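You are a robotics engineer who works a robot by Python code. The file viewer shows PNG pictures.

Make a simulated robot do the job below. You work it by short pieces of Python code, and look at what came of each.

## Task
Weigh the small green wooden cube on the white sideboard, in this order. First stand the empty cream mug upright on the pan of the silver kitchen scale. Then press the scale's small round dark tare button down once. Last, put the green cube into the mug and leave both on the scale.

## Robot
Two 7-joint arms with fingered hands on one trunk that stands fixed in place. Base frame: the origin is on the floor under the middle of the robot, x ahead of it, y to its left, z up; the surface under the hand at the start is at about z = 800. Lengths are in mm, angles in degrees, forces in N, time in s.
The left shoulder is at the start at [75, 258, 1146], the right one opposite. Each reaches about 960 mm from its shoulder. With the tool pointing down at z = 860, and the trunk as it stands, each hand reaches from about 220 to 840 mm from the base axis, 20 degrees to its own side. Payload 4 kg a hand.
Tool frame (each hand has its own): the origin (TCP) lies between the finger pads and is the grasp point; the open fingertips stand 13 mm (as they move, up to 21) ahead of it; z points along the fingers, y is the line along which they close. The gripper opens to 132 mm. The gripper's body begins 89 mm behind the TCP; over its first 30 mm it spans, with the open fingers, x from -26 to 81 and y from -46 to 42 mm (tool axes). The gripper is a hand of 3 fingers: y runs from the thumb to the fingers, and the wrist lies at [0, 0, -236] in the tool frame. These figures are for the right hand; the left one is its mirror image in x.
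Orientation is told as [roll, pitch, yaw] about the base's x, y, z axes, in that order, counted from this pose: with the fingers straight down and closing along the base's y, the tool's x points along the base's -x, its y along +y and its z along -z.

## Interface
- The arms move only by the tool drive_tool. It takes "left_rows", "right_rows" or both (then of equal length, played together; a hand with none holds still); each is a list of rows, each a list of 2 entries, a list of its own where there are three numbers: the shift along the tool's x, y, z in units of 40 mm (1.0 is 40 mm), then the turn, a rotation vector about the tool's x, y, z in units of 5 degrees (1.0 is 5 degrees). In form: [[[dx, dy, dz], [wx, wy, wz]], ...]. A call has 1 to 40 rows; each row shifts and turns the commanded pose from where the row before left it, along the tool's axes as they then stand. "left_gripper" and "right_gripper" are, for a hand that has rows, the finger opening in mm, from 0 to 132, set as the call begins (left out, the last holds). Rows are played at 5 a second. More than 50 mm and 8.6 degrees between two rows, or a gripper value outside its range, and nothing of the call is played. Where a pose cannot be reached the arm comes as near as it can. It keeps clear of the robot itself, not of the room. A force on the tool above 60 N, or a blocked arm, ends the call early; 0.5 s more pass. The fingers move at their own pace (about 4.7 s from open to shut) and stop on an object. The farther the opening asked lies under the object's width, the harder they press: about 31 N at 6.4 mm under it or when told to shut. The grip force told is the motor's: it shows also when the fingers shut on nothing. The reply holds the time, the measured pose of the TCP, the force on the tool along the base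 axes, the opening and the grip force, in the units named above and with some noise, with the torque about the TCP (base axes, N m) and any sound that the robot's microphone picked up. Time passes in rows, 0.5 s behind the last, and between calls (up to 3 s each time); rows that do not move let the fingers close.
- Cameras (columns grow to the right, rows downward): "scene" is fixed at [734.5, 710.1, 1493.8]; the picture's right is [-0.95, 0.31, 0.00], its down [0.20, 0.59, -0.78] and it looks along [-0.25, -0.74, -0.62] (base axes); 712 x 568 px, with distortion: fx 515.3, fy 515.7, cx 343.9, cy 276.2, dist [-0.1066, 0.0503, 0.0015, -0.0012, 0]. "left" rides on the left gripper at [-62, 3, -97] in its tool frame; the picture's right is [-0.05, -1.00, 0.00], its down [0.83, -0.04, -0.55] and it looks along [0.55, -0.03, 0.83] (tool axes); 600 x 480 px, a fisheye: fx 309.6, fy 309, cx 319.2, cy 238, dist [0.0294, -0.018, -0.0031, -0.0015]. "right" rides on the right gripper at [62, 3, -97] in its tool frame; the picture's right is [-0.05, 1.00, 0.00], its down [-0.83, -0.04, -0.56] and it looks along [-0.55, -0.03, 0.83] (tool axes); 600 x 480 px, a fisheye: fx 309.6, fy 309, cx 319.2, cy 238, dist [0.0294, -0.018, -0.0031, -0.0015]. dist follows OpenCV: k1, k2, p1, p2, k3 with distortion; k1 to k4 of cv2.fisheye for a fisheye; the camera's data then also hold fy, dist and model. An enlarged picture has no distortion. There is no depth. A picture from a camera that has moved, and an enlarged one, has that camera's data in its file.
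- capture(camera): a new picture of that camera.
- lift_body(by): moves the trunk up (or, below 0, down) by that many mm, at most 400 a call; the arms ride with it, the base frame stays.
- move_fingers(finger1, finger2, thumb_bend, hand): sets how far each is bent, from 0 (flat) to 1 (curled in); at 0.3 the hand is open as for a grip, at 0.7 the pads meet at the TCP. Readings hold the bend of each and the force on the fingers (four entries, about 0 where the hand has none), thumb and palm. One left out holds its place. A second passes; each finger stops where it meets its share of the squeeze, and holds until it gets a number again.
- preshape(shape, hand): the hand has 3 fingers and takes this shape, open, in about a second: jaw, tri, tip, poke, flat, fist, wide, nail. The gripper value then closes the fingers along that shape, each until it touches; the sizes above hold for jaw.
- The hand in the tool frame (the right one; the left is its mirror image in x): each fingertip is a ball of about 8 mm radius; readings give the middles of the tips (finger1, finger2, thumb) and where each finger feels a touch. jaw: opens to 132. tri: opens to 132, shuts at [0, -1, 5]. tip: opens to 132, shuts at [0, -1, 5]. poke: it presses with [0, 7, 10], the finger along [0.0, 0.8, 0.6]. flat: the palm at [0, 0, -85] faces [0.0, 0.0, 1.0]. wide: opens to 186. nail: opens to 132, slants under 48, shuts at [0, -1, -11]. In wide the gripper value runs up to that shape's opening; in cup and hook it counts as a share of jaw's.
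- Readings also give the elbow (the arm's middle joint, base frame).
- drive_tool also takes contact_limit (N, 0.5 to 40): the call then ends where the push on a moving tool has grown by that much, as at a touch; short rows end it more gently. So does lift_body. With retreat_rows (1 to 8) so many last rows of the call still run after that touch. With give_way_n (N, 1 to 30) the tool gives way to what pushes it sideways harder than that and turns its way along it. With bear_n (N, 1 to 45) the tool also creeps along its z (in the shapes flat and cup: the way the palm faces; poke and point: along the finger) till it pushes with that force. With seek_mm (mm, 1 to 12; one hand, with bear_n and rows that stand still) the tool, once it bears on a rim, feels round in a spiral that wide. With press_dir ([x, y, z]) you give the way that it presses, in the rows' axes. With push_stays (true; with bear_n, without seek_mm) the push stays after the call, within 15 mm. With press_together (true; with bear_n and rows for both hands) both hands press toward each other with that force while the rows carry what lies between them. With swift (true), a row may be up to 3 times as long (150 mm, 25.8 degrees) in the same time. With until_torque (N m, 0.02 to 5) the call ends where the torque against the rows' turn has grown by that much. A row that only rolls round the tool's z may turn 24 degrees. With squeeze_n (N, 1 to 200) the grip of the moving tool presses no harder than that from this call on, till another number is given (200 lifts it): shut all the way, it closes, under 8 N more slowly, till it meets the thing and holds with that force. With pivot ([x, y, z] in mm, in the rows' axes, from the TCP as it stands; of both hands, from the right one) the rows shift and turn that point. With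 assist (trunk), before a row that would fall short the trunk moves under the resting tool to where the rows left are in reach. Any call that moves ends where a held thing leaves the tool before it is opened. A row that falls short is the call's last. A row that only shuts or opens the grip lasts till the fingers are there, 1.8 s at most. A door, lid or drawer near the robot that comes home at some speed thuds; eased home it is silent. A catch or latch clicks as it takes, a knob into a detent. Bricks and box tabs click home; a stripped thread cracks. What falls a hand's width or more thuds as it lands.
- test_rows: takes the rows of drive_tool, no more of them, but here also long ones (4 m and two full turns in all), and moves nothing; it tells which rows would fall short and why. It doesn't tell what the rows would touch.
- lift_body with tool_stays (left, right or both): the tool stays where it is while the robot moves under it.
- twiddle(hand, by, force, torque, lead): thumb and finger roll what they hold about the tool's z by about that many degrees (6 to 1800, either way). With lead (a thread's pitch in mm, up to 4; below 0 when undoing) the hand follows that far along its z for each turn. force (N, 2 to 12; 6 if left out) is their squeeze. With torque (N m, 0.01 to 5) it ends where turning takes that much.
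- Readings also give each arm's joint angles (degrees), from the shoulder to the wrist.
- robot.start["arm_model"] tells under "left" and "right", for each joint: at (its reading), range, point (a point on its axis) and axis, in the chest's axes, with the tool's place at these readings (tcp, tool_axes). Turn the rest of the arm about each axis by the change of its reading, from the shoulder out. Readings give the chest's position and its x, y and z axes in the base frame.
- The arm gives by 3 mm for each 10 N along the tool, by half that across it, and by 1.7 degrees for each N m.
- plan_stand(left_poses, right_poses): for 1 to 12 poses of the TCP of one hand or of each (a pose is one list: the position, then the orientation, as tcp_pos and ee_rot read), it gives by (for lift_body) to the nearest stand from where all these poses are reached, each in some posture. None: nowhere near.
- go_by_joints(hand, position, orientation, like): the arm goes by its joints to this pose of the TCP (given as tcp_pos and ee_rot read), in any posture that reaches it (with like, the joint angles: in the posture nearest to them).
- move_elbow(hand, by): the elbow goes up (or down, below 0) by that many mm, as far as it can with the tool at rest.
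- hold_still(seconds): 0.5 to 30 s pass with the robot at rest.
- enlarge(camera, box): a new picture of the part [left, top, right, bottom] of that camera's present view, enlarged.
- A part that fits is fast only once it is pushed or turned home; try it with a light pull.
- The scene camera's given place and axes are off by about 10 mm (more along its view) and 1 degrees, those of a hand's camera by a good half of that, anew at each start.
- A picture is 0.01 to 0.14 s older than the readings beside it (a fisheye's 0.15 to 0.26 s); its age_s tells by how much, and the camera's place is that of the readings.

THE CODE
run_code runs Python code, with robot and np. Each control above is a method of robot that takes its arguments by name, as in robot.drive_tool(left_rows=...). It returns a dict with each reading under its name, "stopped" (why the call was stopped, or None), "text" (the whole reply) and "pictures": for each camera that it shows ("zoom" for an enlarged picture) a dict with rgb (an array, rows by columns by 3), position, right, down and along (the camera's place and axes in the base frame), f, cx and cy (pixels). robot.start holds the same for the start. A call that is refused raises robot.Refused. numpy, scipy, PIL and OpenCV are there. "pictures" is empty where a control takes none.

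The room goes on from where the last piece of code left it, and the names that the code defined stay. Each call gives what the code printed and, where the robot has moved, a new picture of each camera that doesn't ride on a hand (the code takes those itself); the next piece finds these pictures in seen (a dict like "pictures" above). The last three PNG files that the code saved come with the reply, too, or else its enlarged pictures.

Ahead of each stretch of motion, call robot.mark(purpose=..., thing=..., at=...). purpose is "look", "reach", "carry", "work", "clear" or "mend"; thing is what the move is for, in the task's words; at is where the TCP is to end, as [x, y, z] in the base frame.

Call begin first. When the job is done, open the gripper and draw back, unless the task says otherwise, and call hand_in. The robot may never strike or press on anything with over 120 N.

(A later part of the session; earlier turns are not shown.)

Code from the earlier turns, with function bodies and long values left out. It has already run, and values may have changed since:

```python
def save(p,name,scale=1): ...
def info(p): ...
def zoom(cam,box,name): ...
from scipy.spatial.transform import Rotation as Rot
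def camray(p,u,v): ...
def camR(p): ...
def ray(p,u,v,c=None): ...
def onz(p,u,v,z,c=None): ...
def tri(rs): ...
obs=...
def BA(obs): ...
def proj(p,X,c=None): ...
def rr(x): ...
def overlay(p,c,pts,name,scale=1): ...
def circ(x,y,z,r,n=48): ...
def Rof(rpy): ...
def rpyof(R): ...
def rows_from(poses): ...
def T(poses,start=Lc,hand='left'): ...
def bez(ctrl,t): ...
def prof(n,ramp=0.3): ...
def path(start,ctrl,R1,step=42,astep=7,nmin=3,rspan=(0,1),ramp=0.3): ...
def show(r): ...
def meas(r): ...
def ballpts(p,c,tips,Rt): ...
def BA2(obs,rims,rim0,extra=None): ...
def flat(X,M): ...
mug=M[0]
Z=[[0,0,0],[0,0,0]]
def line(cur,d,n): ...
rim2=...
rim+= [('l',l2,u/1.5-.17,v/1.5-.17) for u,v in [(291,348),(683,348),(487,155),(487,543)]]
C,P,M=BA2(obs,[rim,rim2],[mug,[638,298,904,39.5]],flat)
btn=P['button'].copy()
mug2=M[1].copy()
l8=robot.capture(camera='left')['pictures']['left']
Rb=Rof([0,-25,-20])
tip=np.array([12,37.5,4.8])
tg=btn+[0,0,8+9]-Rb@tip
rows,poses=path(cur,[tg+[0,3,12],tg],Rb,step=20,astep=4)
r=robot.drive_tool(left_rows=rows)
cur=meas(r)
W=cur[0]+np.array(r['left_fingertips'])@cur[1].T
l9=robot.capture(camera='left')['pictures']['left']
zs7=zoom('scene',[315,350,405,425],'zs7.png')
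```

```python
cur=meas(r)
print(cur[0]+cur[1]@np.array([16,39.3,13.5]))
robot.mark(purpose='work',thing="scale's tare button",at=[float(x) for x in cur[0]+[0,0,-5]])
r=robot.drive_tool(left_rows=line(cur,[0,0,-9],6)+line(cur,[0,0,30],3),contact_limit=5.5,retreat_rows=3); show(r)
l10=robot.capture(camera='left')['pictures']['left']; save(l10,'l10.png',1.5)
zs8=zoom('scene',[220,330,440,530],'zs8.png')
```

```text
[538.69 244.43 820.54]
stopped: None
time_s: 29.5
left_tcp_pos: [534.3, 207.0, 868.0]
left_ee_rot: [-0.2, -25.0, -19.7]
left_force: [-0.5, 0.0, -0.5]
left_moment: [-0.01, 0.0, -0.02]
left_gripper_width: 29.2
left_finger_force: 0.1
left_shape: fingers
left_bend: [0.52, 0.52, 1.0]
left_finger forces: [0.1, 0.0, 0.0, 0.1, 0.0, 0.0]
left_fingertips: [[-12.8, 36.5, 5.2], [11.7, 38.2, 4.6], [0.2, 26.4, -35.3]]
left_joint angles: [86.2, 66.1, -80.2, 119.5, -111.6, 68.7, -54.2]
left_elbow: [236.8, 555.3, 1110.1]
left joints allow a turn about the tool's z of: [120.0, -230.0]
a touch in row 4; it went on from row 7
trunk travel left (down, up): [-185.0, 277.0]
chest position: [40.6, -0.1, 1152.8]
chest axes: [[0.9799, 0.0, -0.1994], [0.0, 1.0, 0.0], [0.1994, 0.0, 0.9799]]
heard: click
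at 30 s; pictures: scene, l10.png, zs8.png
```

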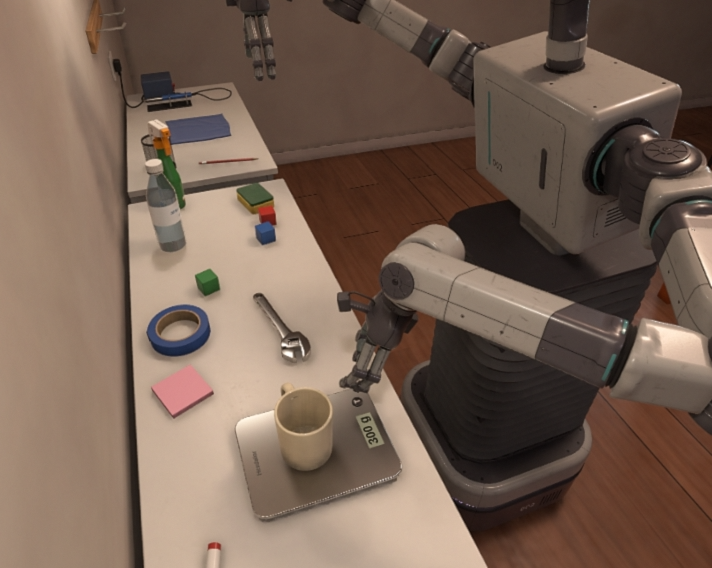

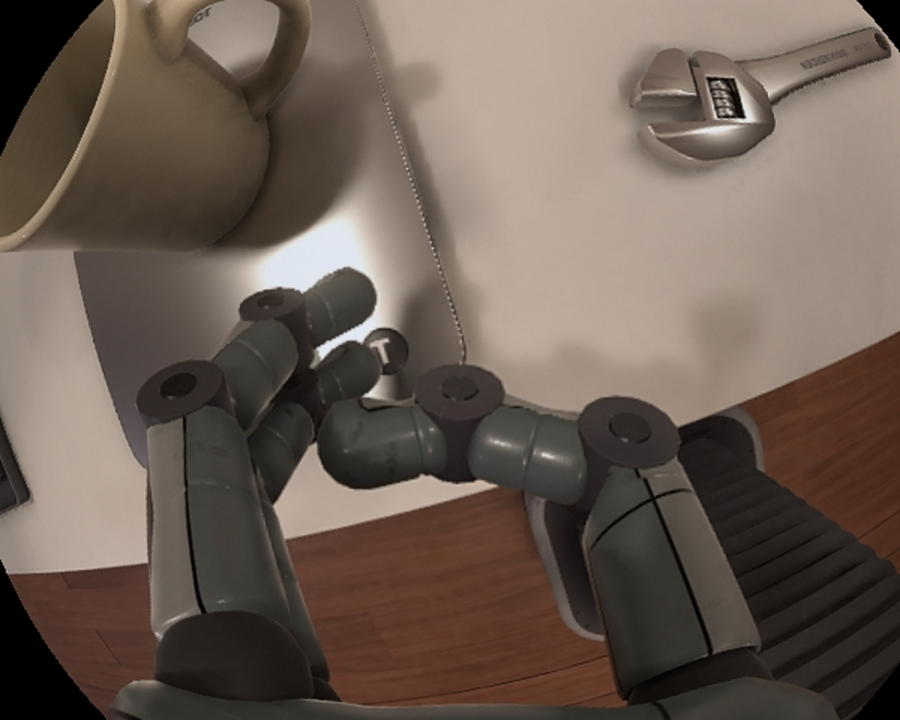

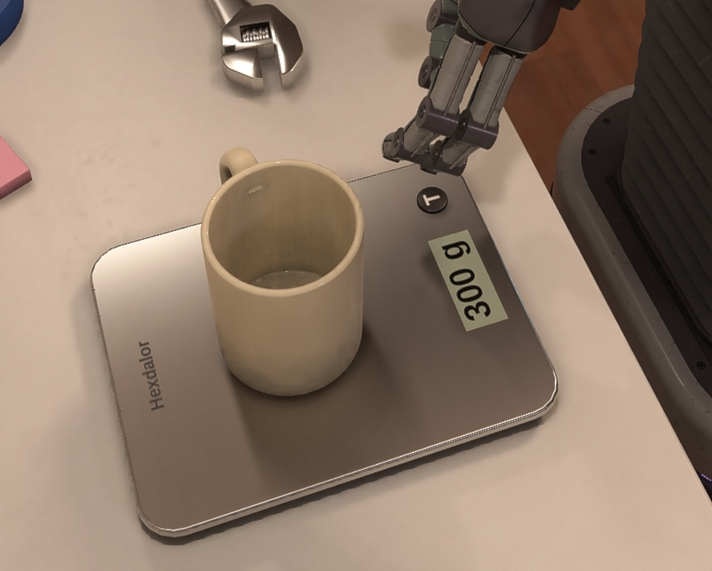

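```python
robot.mark(purpose='clear',thing="scale's tare button",at=[float(x) for x in r['left_tcp_pos']])
r=robot.move_fingers(thumb_bend=0.52,hand='left'); show(r)
zs8=zoom('scene',[220,330,440,530],'zs8.png')
```

```text
stopped: None
time_s: 30.8
left_tcp_pos: [534.3, 206.8, 867.9]
left_ee_rot: [-0.2, -25.0, -19.7]
left_force: [0.3, -0.6, 0.1]
left_mean force: [0.25, 0.0, -0.21]
left_moment: [-0.01, -0.01, 0.05]
left_gripper_width: 47.3
left_finger_force: 0.0
left_shape: fingers
left_bend: [0.52, 0.52, 0.57]
left_finger forces: [0.0, 0.0, 0.1, 0.0, 0.1, 0.0]
left_fingertips: [[-12.8, 36.5, 5.2], [11.7, 38.2, 4.6], [-0.2, -24.8, 0.4]]
left_joint angles: [86.2, 66.1, -80.2, 119.5, -111.6, 68.7, -54.2]
left_elbow: [236.8, 555.3, 1110.1]
trunk travel left (down, up): [-185.0, 277.0]
chest position: [40.6, -0.1, 1152.8]
chest axes: [[0.9799, 0.0, -0.1994], [0.0, 1.0, 0.0], [0.1994, 0.0, 0.9799]]
at 31 s; pictures: scene, zs8.png
```

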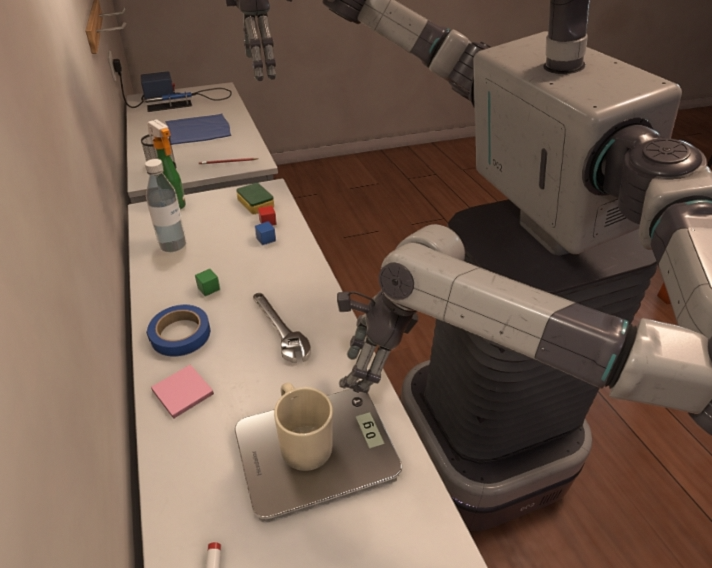

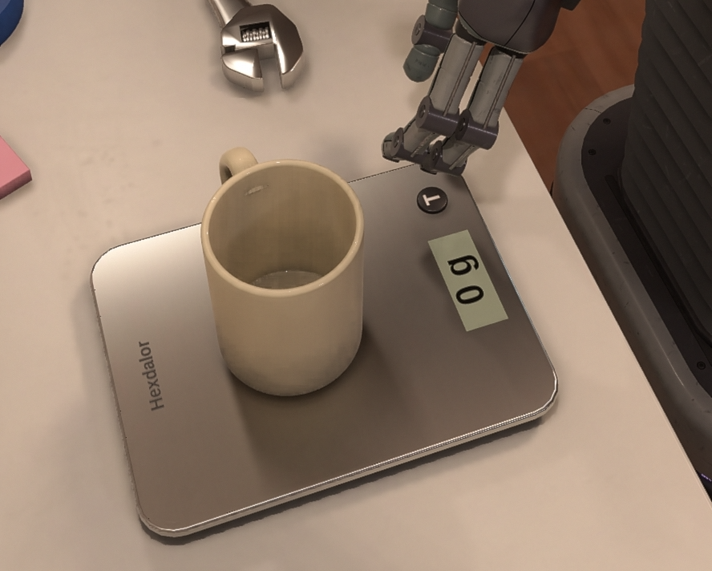

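```python
obs['button'].append(('l',l8,642/2-.25,432/2-.25))
def flat2(X,M): return np.r_[flat(X,M),(X['button'][2]-820.4)/0.7]
C,P,M=BA2(obs,[rim,rim2],[mug,mug2],flat2); print(C,M); mug2=M[1].copy()
G=np.array([P[k] for k in ['g_far_r','g_far_l','g_near_l','g_near_r']]); print(G,P['g_near_l_b'],P['button'])
gc=G.mean(0); e=(G[0]-G[3]+G[1]-G[2])/2; e2=(G[1]-G[0]+G[2]-G[3])/2
print(gc,np.linalg.norm(e),np.linalg.norm(e2),np.degrees(np.arctan2(e[1],e[0])),np.degrees(np.arctan2(e2[1],e2[0])))
Rg=Rof([0,-21,-70.8])
cg=gc+[0,0,-10]-Rg@np.array([0,0,4.7]); cpre=cg-Rg[:,2]*30+[0,0,18]
cur=meas(r)
rows,poses=path(cur,[cur[0]+[10,-70,50],cpre+[-25,50,70],cpre],Rg,step=40,rspan=(0.08,0.95))
print(len(rows),cg,cpre); print(np.array([p for p,_ in poses]))
print(robot.test_rows(left_rows=rows+rows_from([poses[-1],(cg+[0,0,-3],Rg)]))['text'])
```

```text
cost 34.881080445912495 V [[-0.19 -0.03 -0.19  0.01 -0.01 -0.04]
 [-0.13  0.23  0.01 -0.01 -0.01 -0.  ]
 [ 0.39 -0.19  0.32 -0.01 -0.01  0.02]
 [ 0.26  0.36  0.41 -0.    0.01  0.03]
 [-0.32 -0.39 -0.59  0.01 -0.01 -0.  ]] sd l [1.68 1.39 1.51 0.15 0.12 0.19] sd M [[1.46 1.46 1.33 0.2 ]
 [1.76 2.08 1.1  0.28]]
{'s': array([ 7.4 ,  1.48,  0.85, -0.64,  0.81,  0.28]), 'l': array([-0.04, -0.39, -4.57, -0.06, -1.08,  0.21]), 'r': array([ 1.08,  3.23, -9.84,  0.41,  0.11, -0.28])} [[ 675.36 -236.18  893.31   39.58]
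 [ 638.35  297.94  911.91   39.65]]
[[ 746.38 -146.96  834.04]
 [ 735.   -113.91  833.84]
 [ 702.66 -125.64  834.79]
 [ 713.86 -158.26  833.8 ]] [ 702.61 -125.7   800.47] [538.4  242.96 820.2 ]
[ 724.48 -136.19  834.12] 34.42300073616559 34.72418135260513 19.550579557110133 108.97363048995162
13 [ 723.92 -134.6   828.5 ] [ 720.39 -124.45  874.51]
[[ 534.3   206.8   867.9 ]
 [ 535.52  200.37  872.19]
 [ 541.4   181.5   882.3 ]
 [ 553.77  153.    893.59]
 [ 570.92  119.76  903.2 ]
 [ 589.9    86.25  910.11]
 [ 609.87   52.9   914.64]
 [ 630.45   19.69  916.85]
 [ 651.39  -13.36  916.52]
 [ 672.41  -46.18  913.07]
 [ 692.74  -78.07  905.32]
 [ 708.92 -104.16  893.17]
 [ 717.94 -119.77  880.28]
 [ 720.39 -124.45  874.51]]
every row is in reach
left fingertips at the last pose, as now bent (base frame): [[762.0, -137.0, 825.0], [756.0, -115.0, 816.0], [700.0, -145.0, 824.0]]
at 31 s; pictures: scene
```

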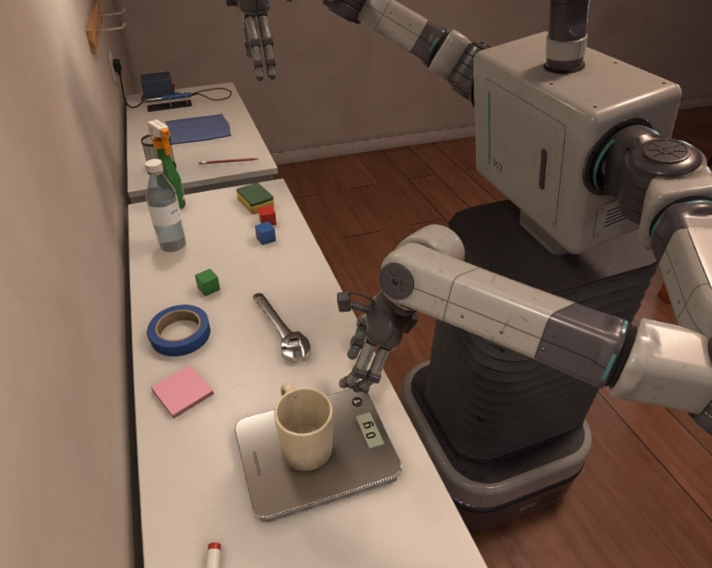

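```python
robot.mark(purpose='reach',thing='small green wooden cube',at=[float(x) for x in cg])
r=robot.preshape(shape='jaw',hand='left'); print(r['left_fingertips'],r['left_shape'],r['left_force'])
r=robot.drive_tool(left_rows=rows,left_gripper=56); show(r)
l11=robot.capture(camera='left')['pictures']['left']
overlay(l11,C['l'],np.r_[ballpts(l11,C['l'],np.array(r['left_fingertips']),meas(r)[1]),G],'o1.png',2)
q=proj(l11,gc,C['l'])[0]
zl7=zoom('left',[int(q[0]-65),int(q[1]-65),int(q[0]+65),int(q[1]+65)],'zl7.png'); print(proj(zl7,G,C['l']))
```

```text
[[-11.7, 73.1, 5.9], [12.2, 72.6, 6.3], [0.0, -74.4, 5.1]] jaw [0.5, 0.2, 0.4]
stopped: None
time_s: 35.6
left_tcp_pos: [721.1, -124.7, 874.4]
left_ee_rot: [0.1, -20.7, -71.1]
left_force: [0.4, 0.6, 0.6]
left_moment: [0.05, 0.01, -0.03]
left_gripper_width: 55.5
left_finger_force: 0.2
left_shape: jaw
left_bend: [0.53, 0.53, 0.53]
left_finger forces: [0.1, 0.0, 0.0, 0.0, 0.0, 0.0]
left_fingertips: [[-12.6, 35.2, 5.0], [12.2, 36.1, 6.5], [0.0, -37.3, 4.2]]
left_joint angles: [91.9, -4.2, -77.5, 33.3, -94.2, 72.2, -126.5]
left_elbow: [406.5, 201.0, 1103.1]
left joints allow a turn about the tool's z of: [40.0, -300.0]
trunk travel left (down, up): [-185.0, 277.0]
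chest position: [40.2, -2.2, 1153.9]
chest axes: [[0.9798, 0.0003, -0.2001], [0.0, 1.0, 0.0016], [0.2001, -0.0016, 0.9798]]
[[153.7  151.13]
 [147.94 457.74]
 [441.34 466.68]
 [461.77 163.44]]
at 36 s; pictures: scene, o1.png, zl7.png
```

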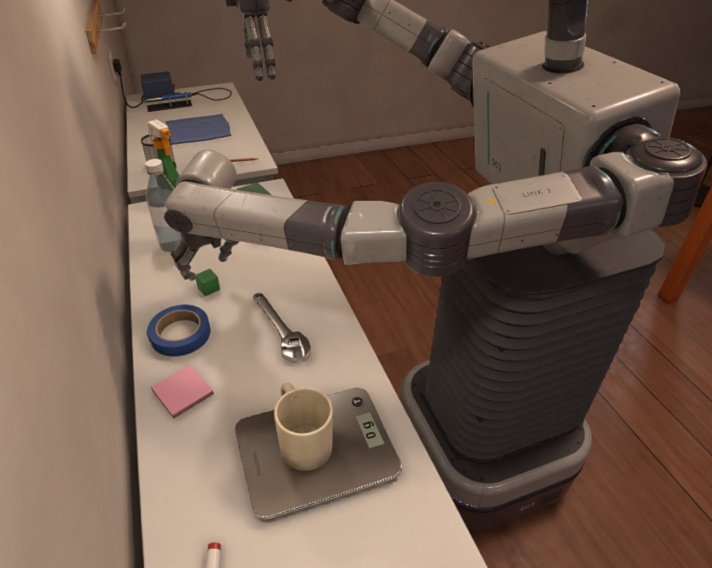

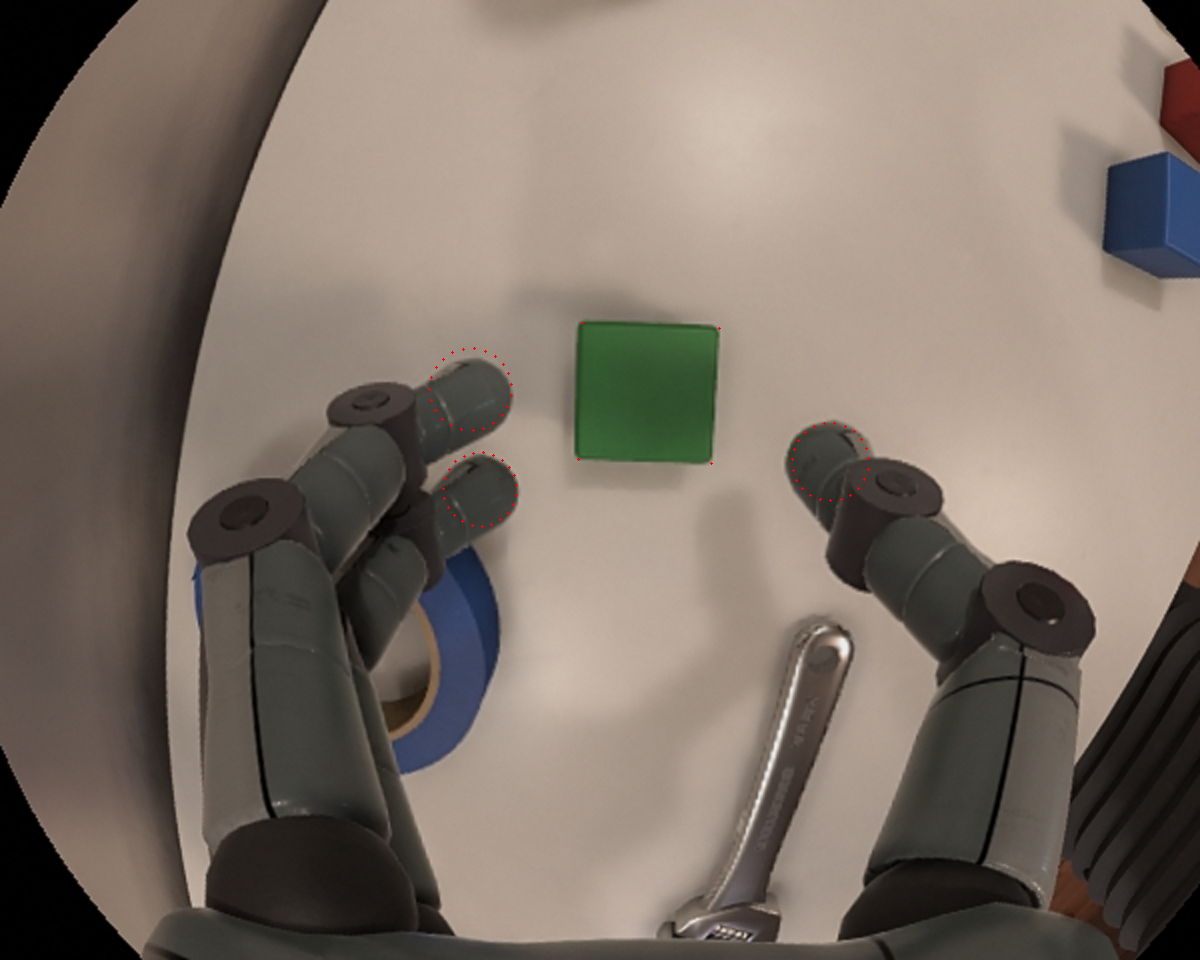

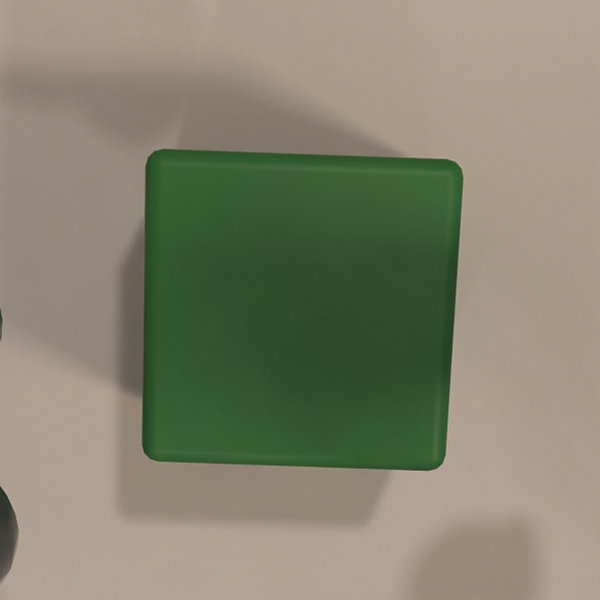

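```python
cur=meas(r)
cg=np.array([gc[0]+0.2,gc[1],824.5])-Rg@np.array([0,-0.7,5.2])
rows,poses=path(cur,[cg+[0,1,18],cg],Rg,step=16)
r=robot.drive_tool(left_rows=rows); cur=meas(r)
W=cur[0]+np.array(r['left_fingertips'])@cur[1].T
Rz=Rot.from_euler('z',19.2,degrees=True).as_matrix()
print(cg,cur[0],r['left_force'],r['left_finger forces']); print((W-gc)@Rz)
if r['stopped'] is None and np.linalg.norm(cur[0]-cg)<2.2:
    r=robot.drive_tool(left_rows=[Z],left_gripper=24,squeeze_n=12); show(r)
l12=robot.capture(camera='left')['pictures']['left']
overlay(l12,C['l'],np.r_[ballpts(l12,C['l'],np.array(r['left_fingertips']),meas(r)[1]),G],'o1.png',2)
zs9=zoom('scene',[165,245,255,317],'zs9.png')
```

```text
[ 724.72 -134.2   829.35] [ 724.4 -138.4  827.8] [0.5, -0.3, -1.3] [0.1, 0.0, 0.1, 0.0, 0.1, 0.0]
[[ 34.46 -15.48  -6.54]
 [ 35.23   7.11 -16.9 ]
 [-38.1   -3.73 -10.11]]
at 37 s; pictures: scene, o1.png, zs9.png
```

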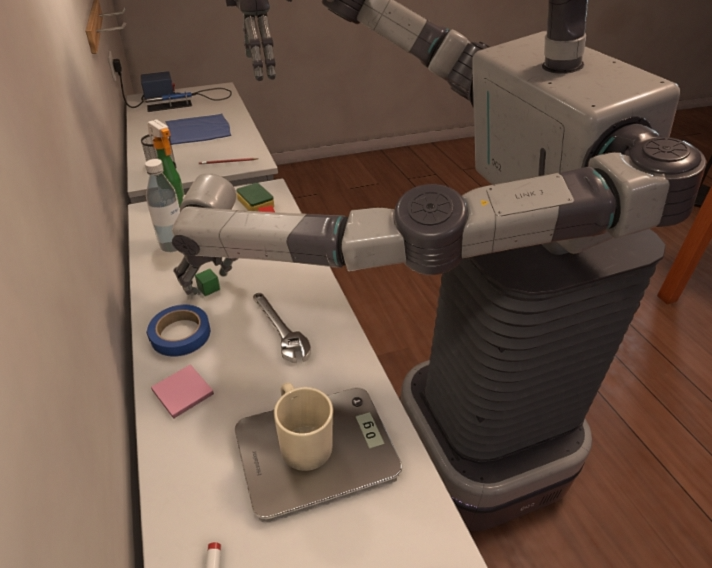

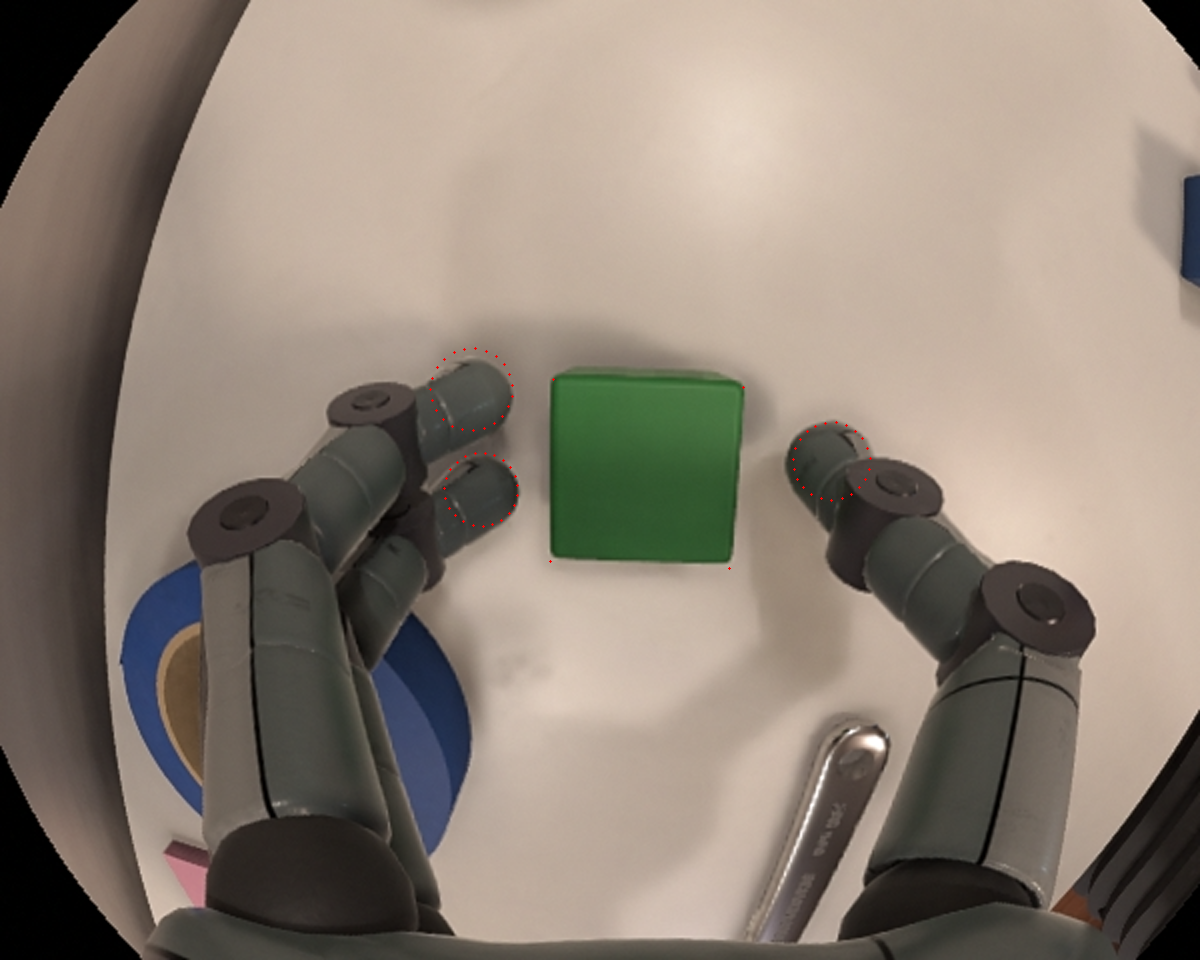

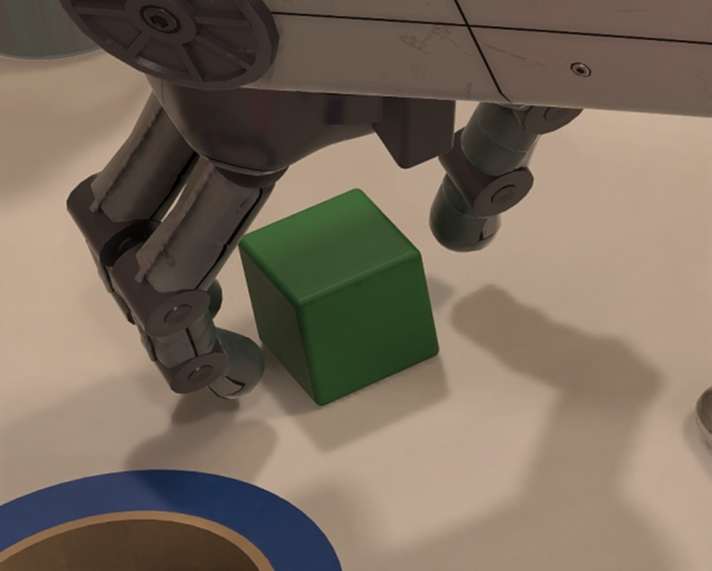

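```python
print(r['left_joint angles'],r['left_ee_rot'])
cur=meas(r)
r=robot.drive_tool(left_rows=line(cur,[0.2,3.2,1.2],1),left_gripper=44); cur=meas(r)
W=cur[0]+np.array(r['left_fingertips'])@cur[1].T
print(cg,cur[0],r['left_force'],r['left_finger forces']); print((W-gc)@Rz)
if r['stopped'] is None and np.linalg.norm(cur[0]-cg)<2.2:
    r=robot.drive_tool(left_rows=[Z],left_gripper=24,squeeze_n=12); show(r)
l12=robot.capture(camera='left')['pictures']['left']
overlay(l12,C['l'],np.r_[ballpts(l12,C['l'],np.array(r['left_fingertips']),meas(r)[1]),G],'o1.png',2)
zs9=zoom('scene',[165,245,255,317],'zs9.png')
```

```text
[88.7, -8.3, -77.9, 25.8, -94.3, 68.0, -130.2] [-0.2, -21.2, -70.5]
[ 724.72 -134.2   829.35] [ 723.7 -133.5  829. ] [0.2, 0.6, 0.0] [0.0, 0.0, 0.0, 0.1, 0.0, 0.0]
[[ 30.41  -9.47  -5.07]
 [ 29.69  12.59 -13.73]
 [-29.75   1.05  -8.95]]
stopped: None
time_s: 39.0
left_tcp_pos: [723.5, -133.7, 828.9]
left_ee_rot: [-0.1, -21.2, -70.5]
left_force: [-0.1, 0.0, 0.6]
left_mean force: [0.15, 0.18, -0.07]
left_moment: [-0.05, -0.01, -0.02]
left_gripper_width: 32.9
left_finger_force: 12.2
left_shape: jaw
left_bend: [0.61, 0.61, 0.6]
left_finger forces: [4.9, 5.8, 0.0, 0.1, 10.8, 0.0]
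left_fingertips: [[-11.8, 23.9, 5.2], [11.8, 23.7, 5.3], [-0.2, -24.3, 4.5]]
left_touch: [[-11.8, 17.1, 4.9], [12.0, 18.4, 4.8], [0.8, -17.9, 3.9]]
left_joint angles: [88.7, -7.5, -77.9, 27.0, -94.4, 68.2, -129.8]
left_elbow: [401.0, 181.8, 1081.2]
left joints allow a turn about the tool's z of: [40.0, -300.0]
trunk travel left (down, up): [-185.0, 277.0]
chest position: [40.2, -2.4, 1153.9]
chest axes: [[0.9798, 0.0003, -0.2001], [0.0, 1.0, 0.0017], [0.2001, -0.0017, 0.9798]]
at 39 s; pictures: scene, o1.png, zs9.png
```

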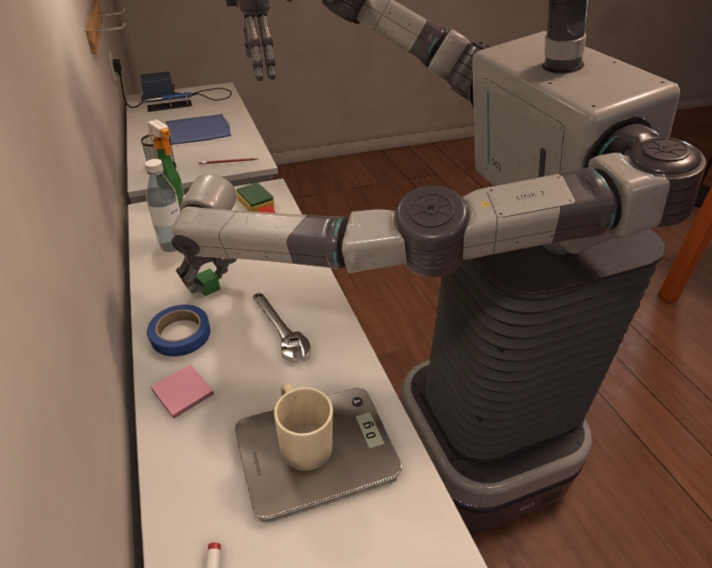

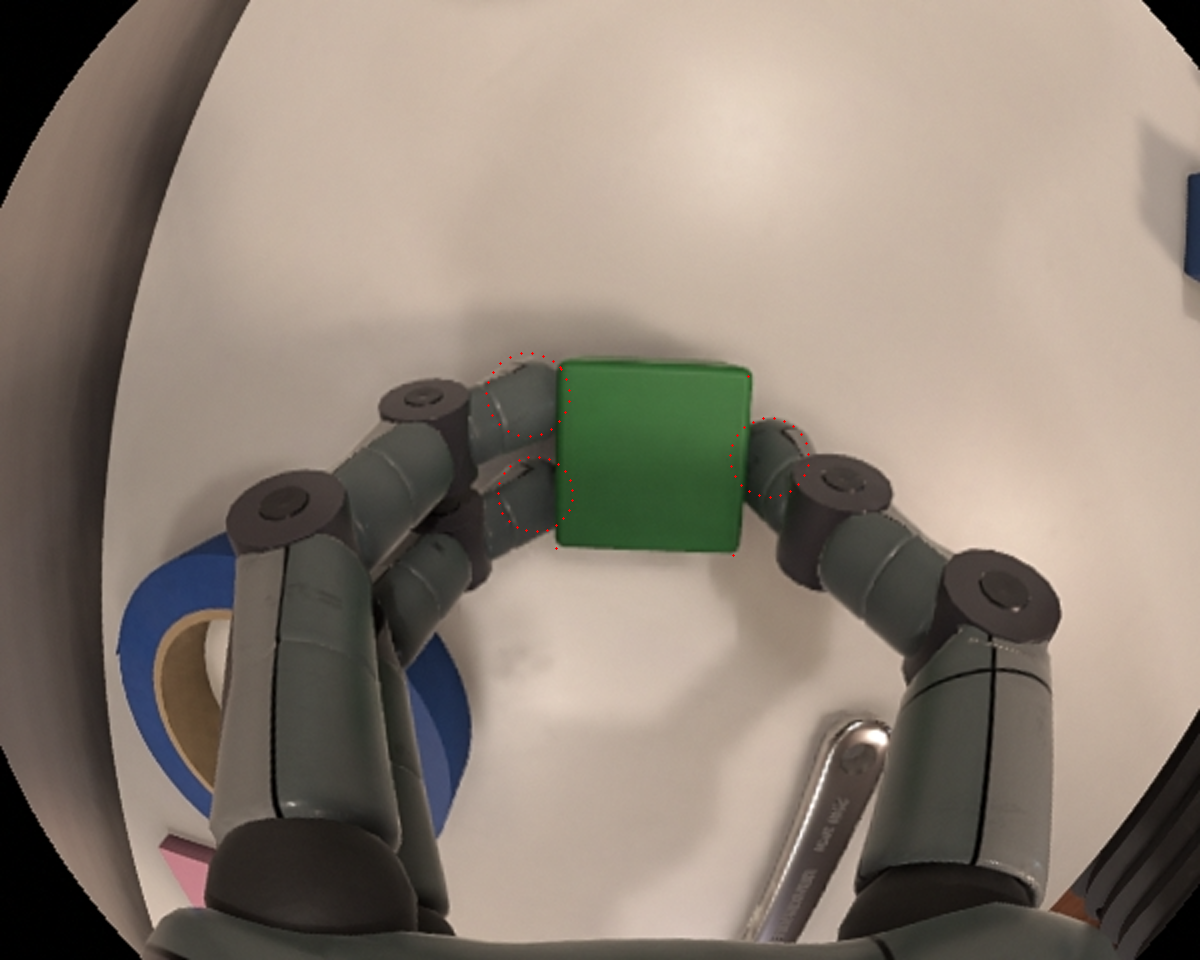

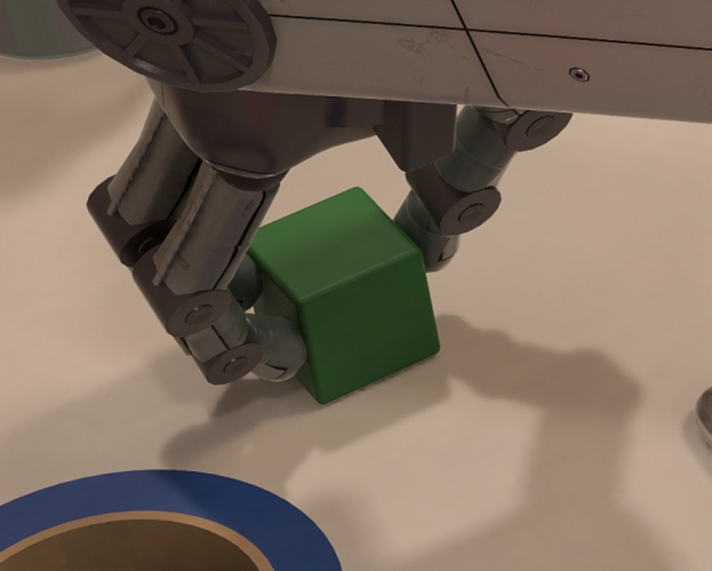

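```python
cur=meas(r); cube_grasp=cur
cc=np.array([gc[0]-0.5,gc[1],817.5])
corn=np.array([[a,b,c] for a in(-17.5,17.5) for b in(-17.5,17.5) for c in(-17.5,17.5)])@Rz.T+cc
corn_t=(corn-cur[0])@cur[1]
def fingerpts(h):
    out=[]
    for x,s in((-12,1),(12,1),(0,-1)):
        a=np.array([x,s*h,5.]); b=np.array([x,s*(h+17),-6.])
        out+=[np.r_[a+(b-a)*t,9.5] for t in np.linspace(0,1,8)]+[np.r_[b+[dx,0,0],8] for dx in(-6,6)]
    return np.array(out)
def clear(p,R,m,h=28):
    F=fingerpts(h); W=p+F[:,:3]@R.T; rr=np.linalg.norm(W[:,:2]-m[:2],axis=1)
    return (np.hypot(rr-37.7,np.maximum(0,W[:,2]-(m[2]-0.5)))-2-F[:,3]).min()
for tilt in (0,5,10,15,21):
    R=Rof([0,-tilt,-35]); p=np.array([mug2[0],mug2[1],950.])-R@[0,0.5,5]
    while clear(p,R,mug2)>1.5: p[2]-=0.25
    K=p+corn_t@R.T; print(tilt,p,'lowest',K[:,2].min(),'com',K[:,2].mean(),'radial',np.linalg.norm(K[:,:2]-mug2[:2],axis=1).max())
Rd=Rof([0,-6,-35]); dp=np.array([mug2[0],mug2[1],950.])-Rd@[0,0.5,5]
while clear(dp,Rd,mug2)>1.5: dp[2]-=0.25
dab=dp+[0,0,35]
rows,poses=path(cur,[cur[0]+[-8,10,110],cur[0]+[-40,120,170],dab+[5,-110,45],dab+[0,0,45],dab],Rd,step=40,rspan=(0.15,0.95))
for p,R in poses:
    K=p+corn_t@R.T; print(p,round(K[:,2].min(),1))
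t=robot.test_rows(left_rows=rows+rows_from([poses[-1],(dp,Rd)]))['text']; print(t)
```

```text
0 [638.06 297.53 926.75] lowest 892.5673022092021 com 915.2140299451752 radial 30.56369293783333
5 [637.71 297.78 927.73] lowest 894.3909601066277 com 916.0833648677797 radial 29.348310951076417
10 [637.35 298.03 928.67] lowest 896.4252623167501 com 917.0034369091647 radial 28.030996505917493
15 [637.   298.27 929.58] lowest 898.6675222797697 com 917.9748543693572 radial 26.63974877143
21 [636.6  298.56 930.67] lowest 901.6693194888367 com 919.2586099255607 radial 25.901212657103333
[ 723.5 -133.7  828.9] 800.0
[ 723.03 -133.03  834.9 ] 806.0
[ 721.3  -129.6   852.05] 823.1
[ 717.55 -119.7   877.34] 848.4
[ 711.39 -100.04  905.23] 876.2
[703.51 -71.46 930.13] 900.5
[695.17 -38.22 949.61] 919.5
[686.9   -2.65 964.53] 933.9
[678.9   34.25 975.97] 944.8
[671.24  71.97 984.63] 953.1
[663.99 110.24 990.94] 959.0
[657.19 148.89 995.06] 962.8
[650.91 187.8  996.93] 964.3
[645.36 226.17 996.03] 963.2
[641.1  260.34 991.47] 958.4
[638.51 285.89 982.08] 948.9
[637.68 296.97 968.94] 935.8
[637.64 297.83 962.97] 929.8
every row is in reach
left fingertips at the last pose, as now bent (base frame): [[663.0, 311.0, 926.0], [643.0, 325.0, 923.0], [625.0, 279.0, 926.0]]
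at 39 s; pictures: scene
```

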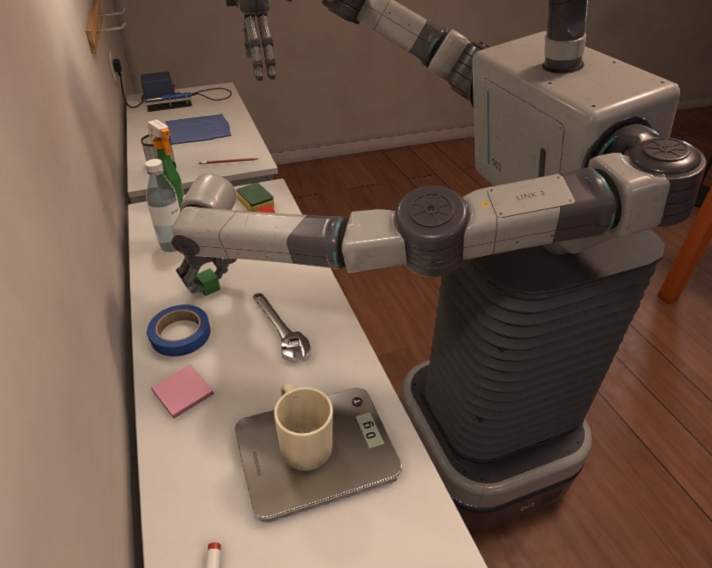

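```python
robot.mark(purpose='carry',thing='small green wooden cube',at=[float(x) for x in dp])
r=robot.drive_tool(left_rows=rows); show(r); cur=meas(r)
K=cur[0]+corn_t@cur[1].T
l13=robot.capture(camera='left')['pictures']['left']
overlay(l13,C['l'],np.r_[circ(*mug2),K],'o1.png',2)
zs10=zoom('scene',[230,320,420,480],'zs10.png')
zr4=zoom('right',[550,90,600,200],'zr4.png')
```

```text
stopped: None
time_s: 43.6
left_tcp_pos: [636.8, 298.2, 965.9]
left_ee_rot: [0.0, -6.0, -35.2]
left_force: [0.4, 0.4, 0.1]
left_moment: [0.0, 0.01, -0.02]
left_gripper_width: 32.9
left_finger_force: 12.2
left_shape: jaw
left_bend: [0.61, 0.61, 0.6]
left_finger forces: [4.9, 5.8, 0.1, 0.0, 10.6, 0.0]
left_fingertips: [[-11.8, 23.9, 5.2], [11.8, 23.7, 5.3], [-0.2, -24.3, 4.5]]
left_touch: [[-12.8, 17.4, 5.0], [12.6, 18.3, 5.3], [-0.4, -17.6, 4.4]]
left_joint angles: [97.4, 53.2, -76.0, 81.3, -93.3, 94.2, -97.8]
left_elbow: [303.5, 512.9, 1137.2]
left joints allow a turn about the tool's z of: [70.0, -270.0]
trunk travel left (down, up): [-185.0, 277.0]
chest position: [40.5, -0.3, 1153.7]
chest axes: [[0.9799, 0.0, -0.1997], [0.0, 1.0, -0.0001], [0.1997, 0.0001, 0.9799]]
at 44 s; pictures: scene, o1.png, zs10.png, zr4.png
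```

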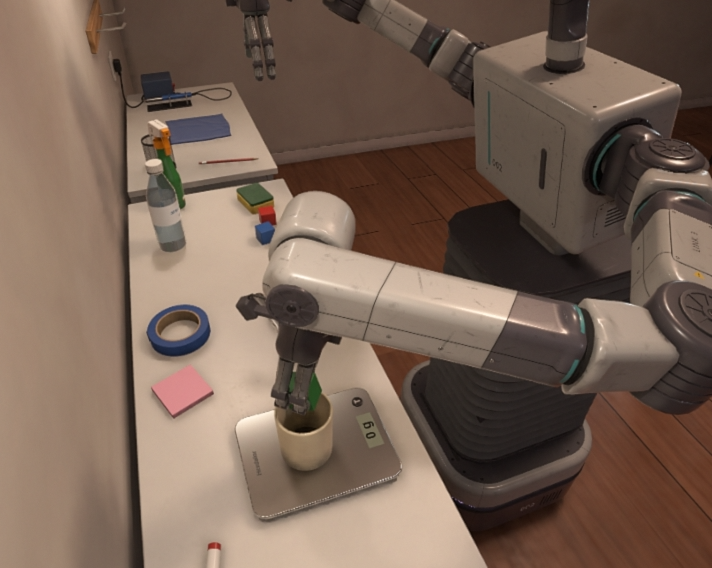

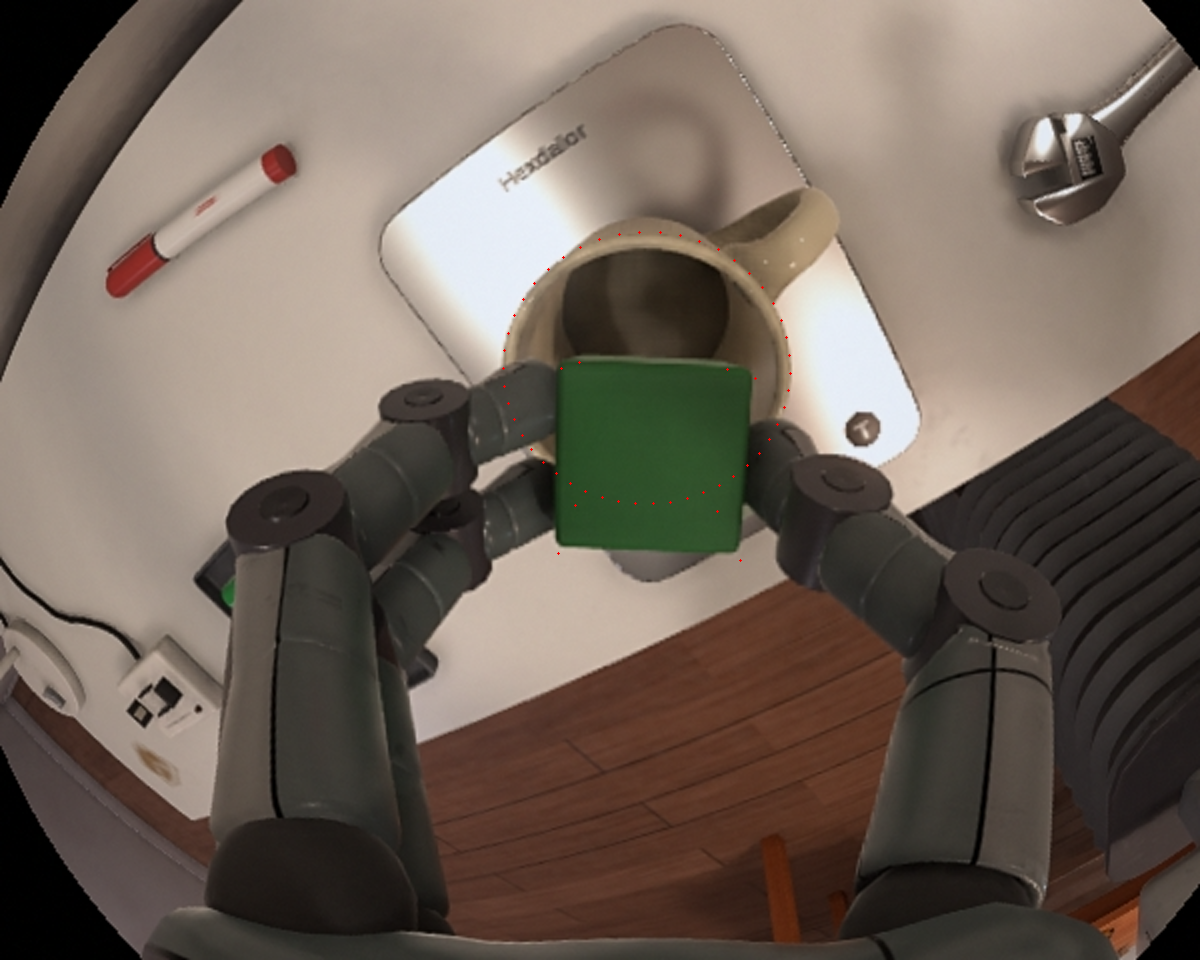

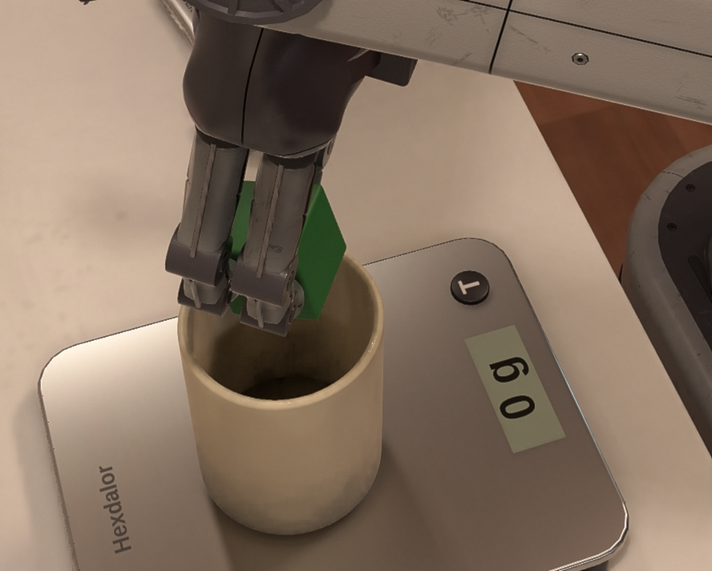

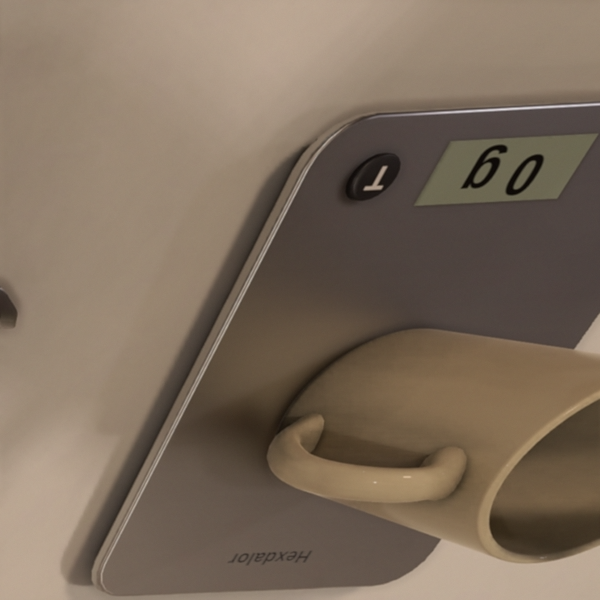

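```python
cur=meas(r); tg=np.array([dp[0],dp[1],923.5]); d=tg-cur[0]
r=robot.drive_tool(left_rows=line(cur,[d[0],d[1],d[2]+9],7)+line(cur,[0,0,-9],3),contact_limit=2.0); show(r); cur=meas(r)
K=cur[0]+corn_t@cur[1].T; print(K[:,2].min(),np.linalg.norm(K[:,:2]-mug2[:2],axis=1).max(),clear(*cur,mug2,24),clear(*cur,mug2,27))
l14=robot.capture(camera='left')['pictures']['left']
overlay(l14,C['l'],np.r_[circ(*mug2),K],'o1.png',2)
zs11=zoom('scene',[255,360,395,472],'zs11.png')
zr5=zoom('right',[570,130,600,190],'zr5.png')
```

```text
stopped: None
time_s: 46.0
left_tcp_pos: [639.8, 297.6, 922.0]
left_ee_rot: [-0.1, -6.0, -35.2]
left_force: [-0.2, 0.6, -0.7]
left_moment: [0.04, -0.03, 0.0]
left_gripper_width: 32.9
left_finger_force: 11.8
left_shape: jaw
left_bend: [0.61, 0.61, 0.6]
left_finger forces: [4.8, 5.9, 0.1, 0.0, 10.7, 0.0]
left_fingertips: [[-11.8, 23.9, 5.2], [11.8, 23.7, 5.3], [-0.2, -24.3, 4.5]]
left_touch: [[-12.3, 18.2, 4.5], [12.2, 17.6, 5.5], [-0.3, -18.3, 4.3]]
left_joint angles: [93.5, 53.5, -77.1, 81.7, -94.8, 89.8, -97.8]
left_elbow: [299.8, 510.4, 1122.5]
left joints allow a turn about the tool's z of: [70.0, -270.0]
trunk travel left (down, up): [-185.0, 277.0]
chest position: [40.5, -0.2, 1153.7]
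chest axes: [[0.9799, 0.0, -0.1997], [0.0, 1.0, -0.0002], [0.1997, 0.0002, 0.9799]]
888.8412731982486 28.456229238875547 -1.6071315214174096 -3.20616393165381
at 46 s; pictures: scene, o1.png, zs11.png, zr5.png
```

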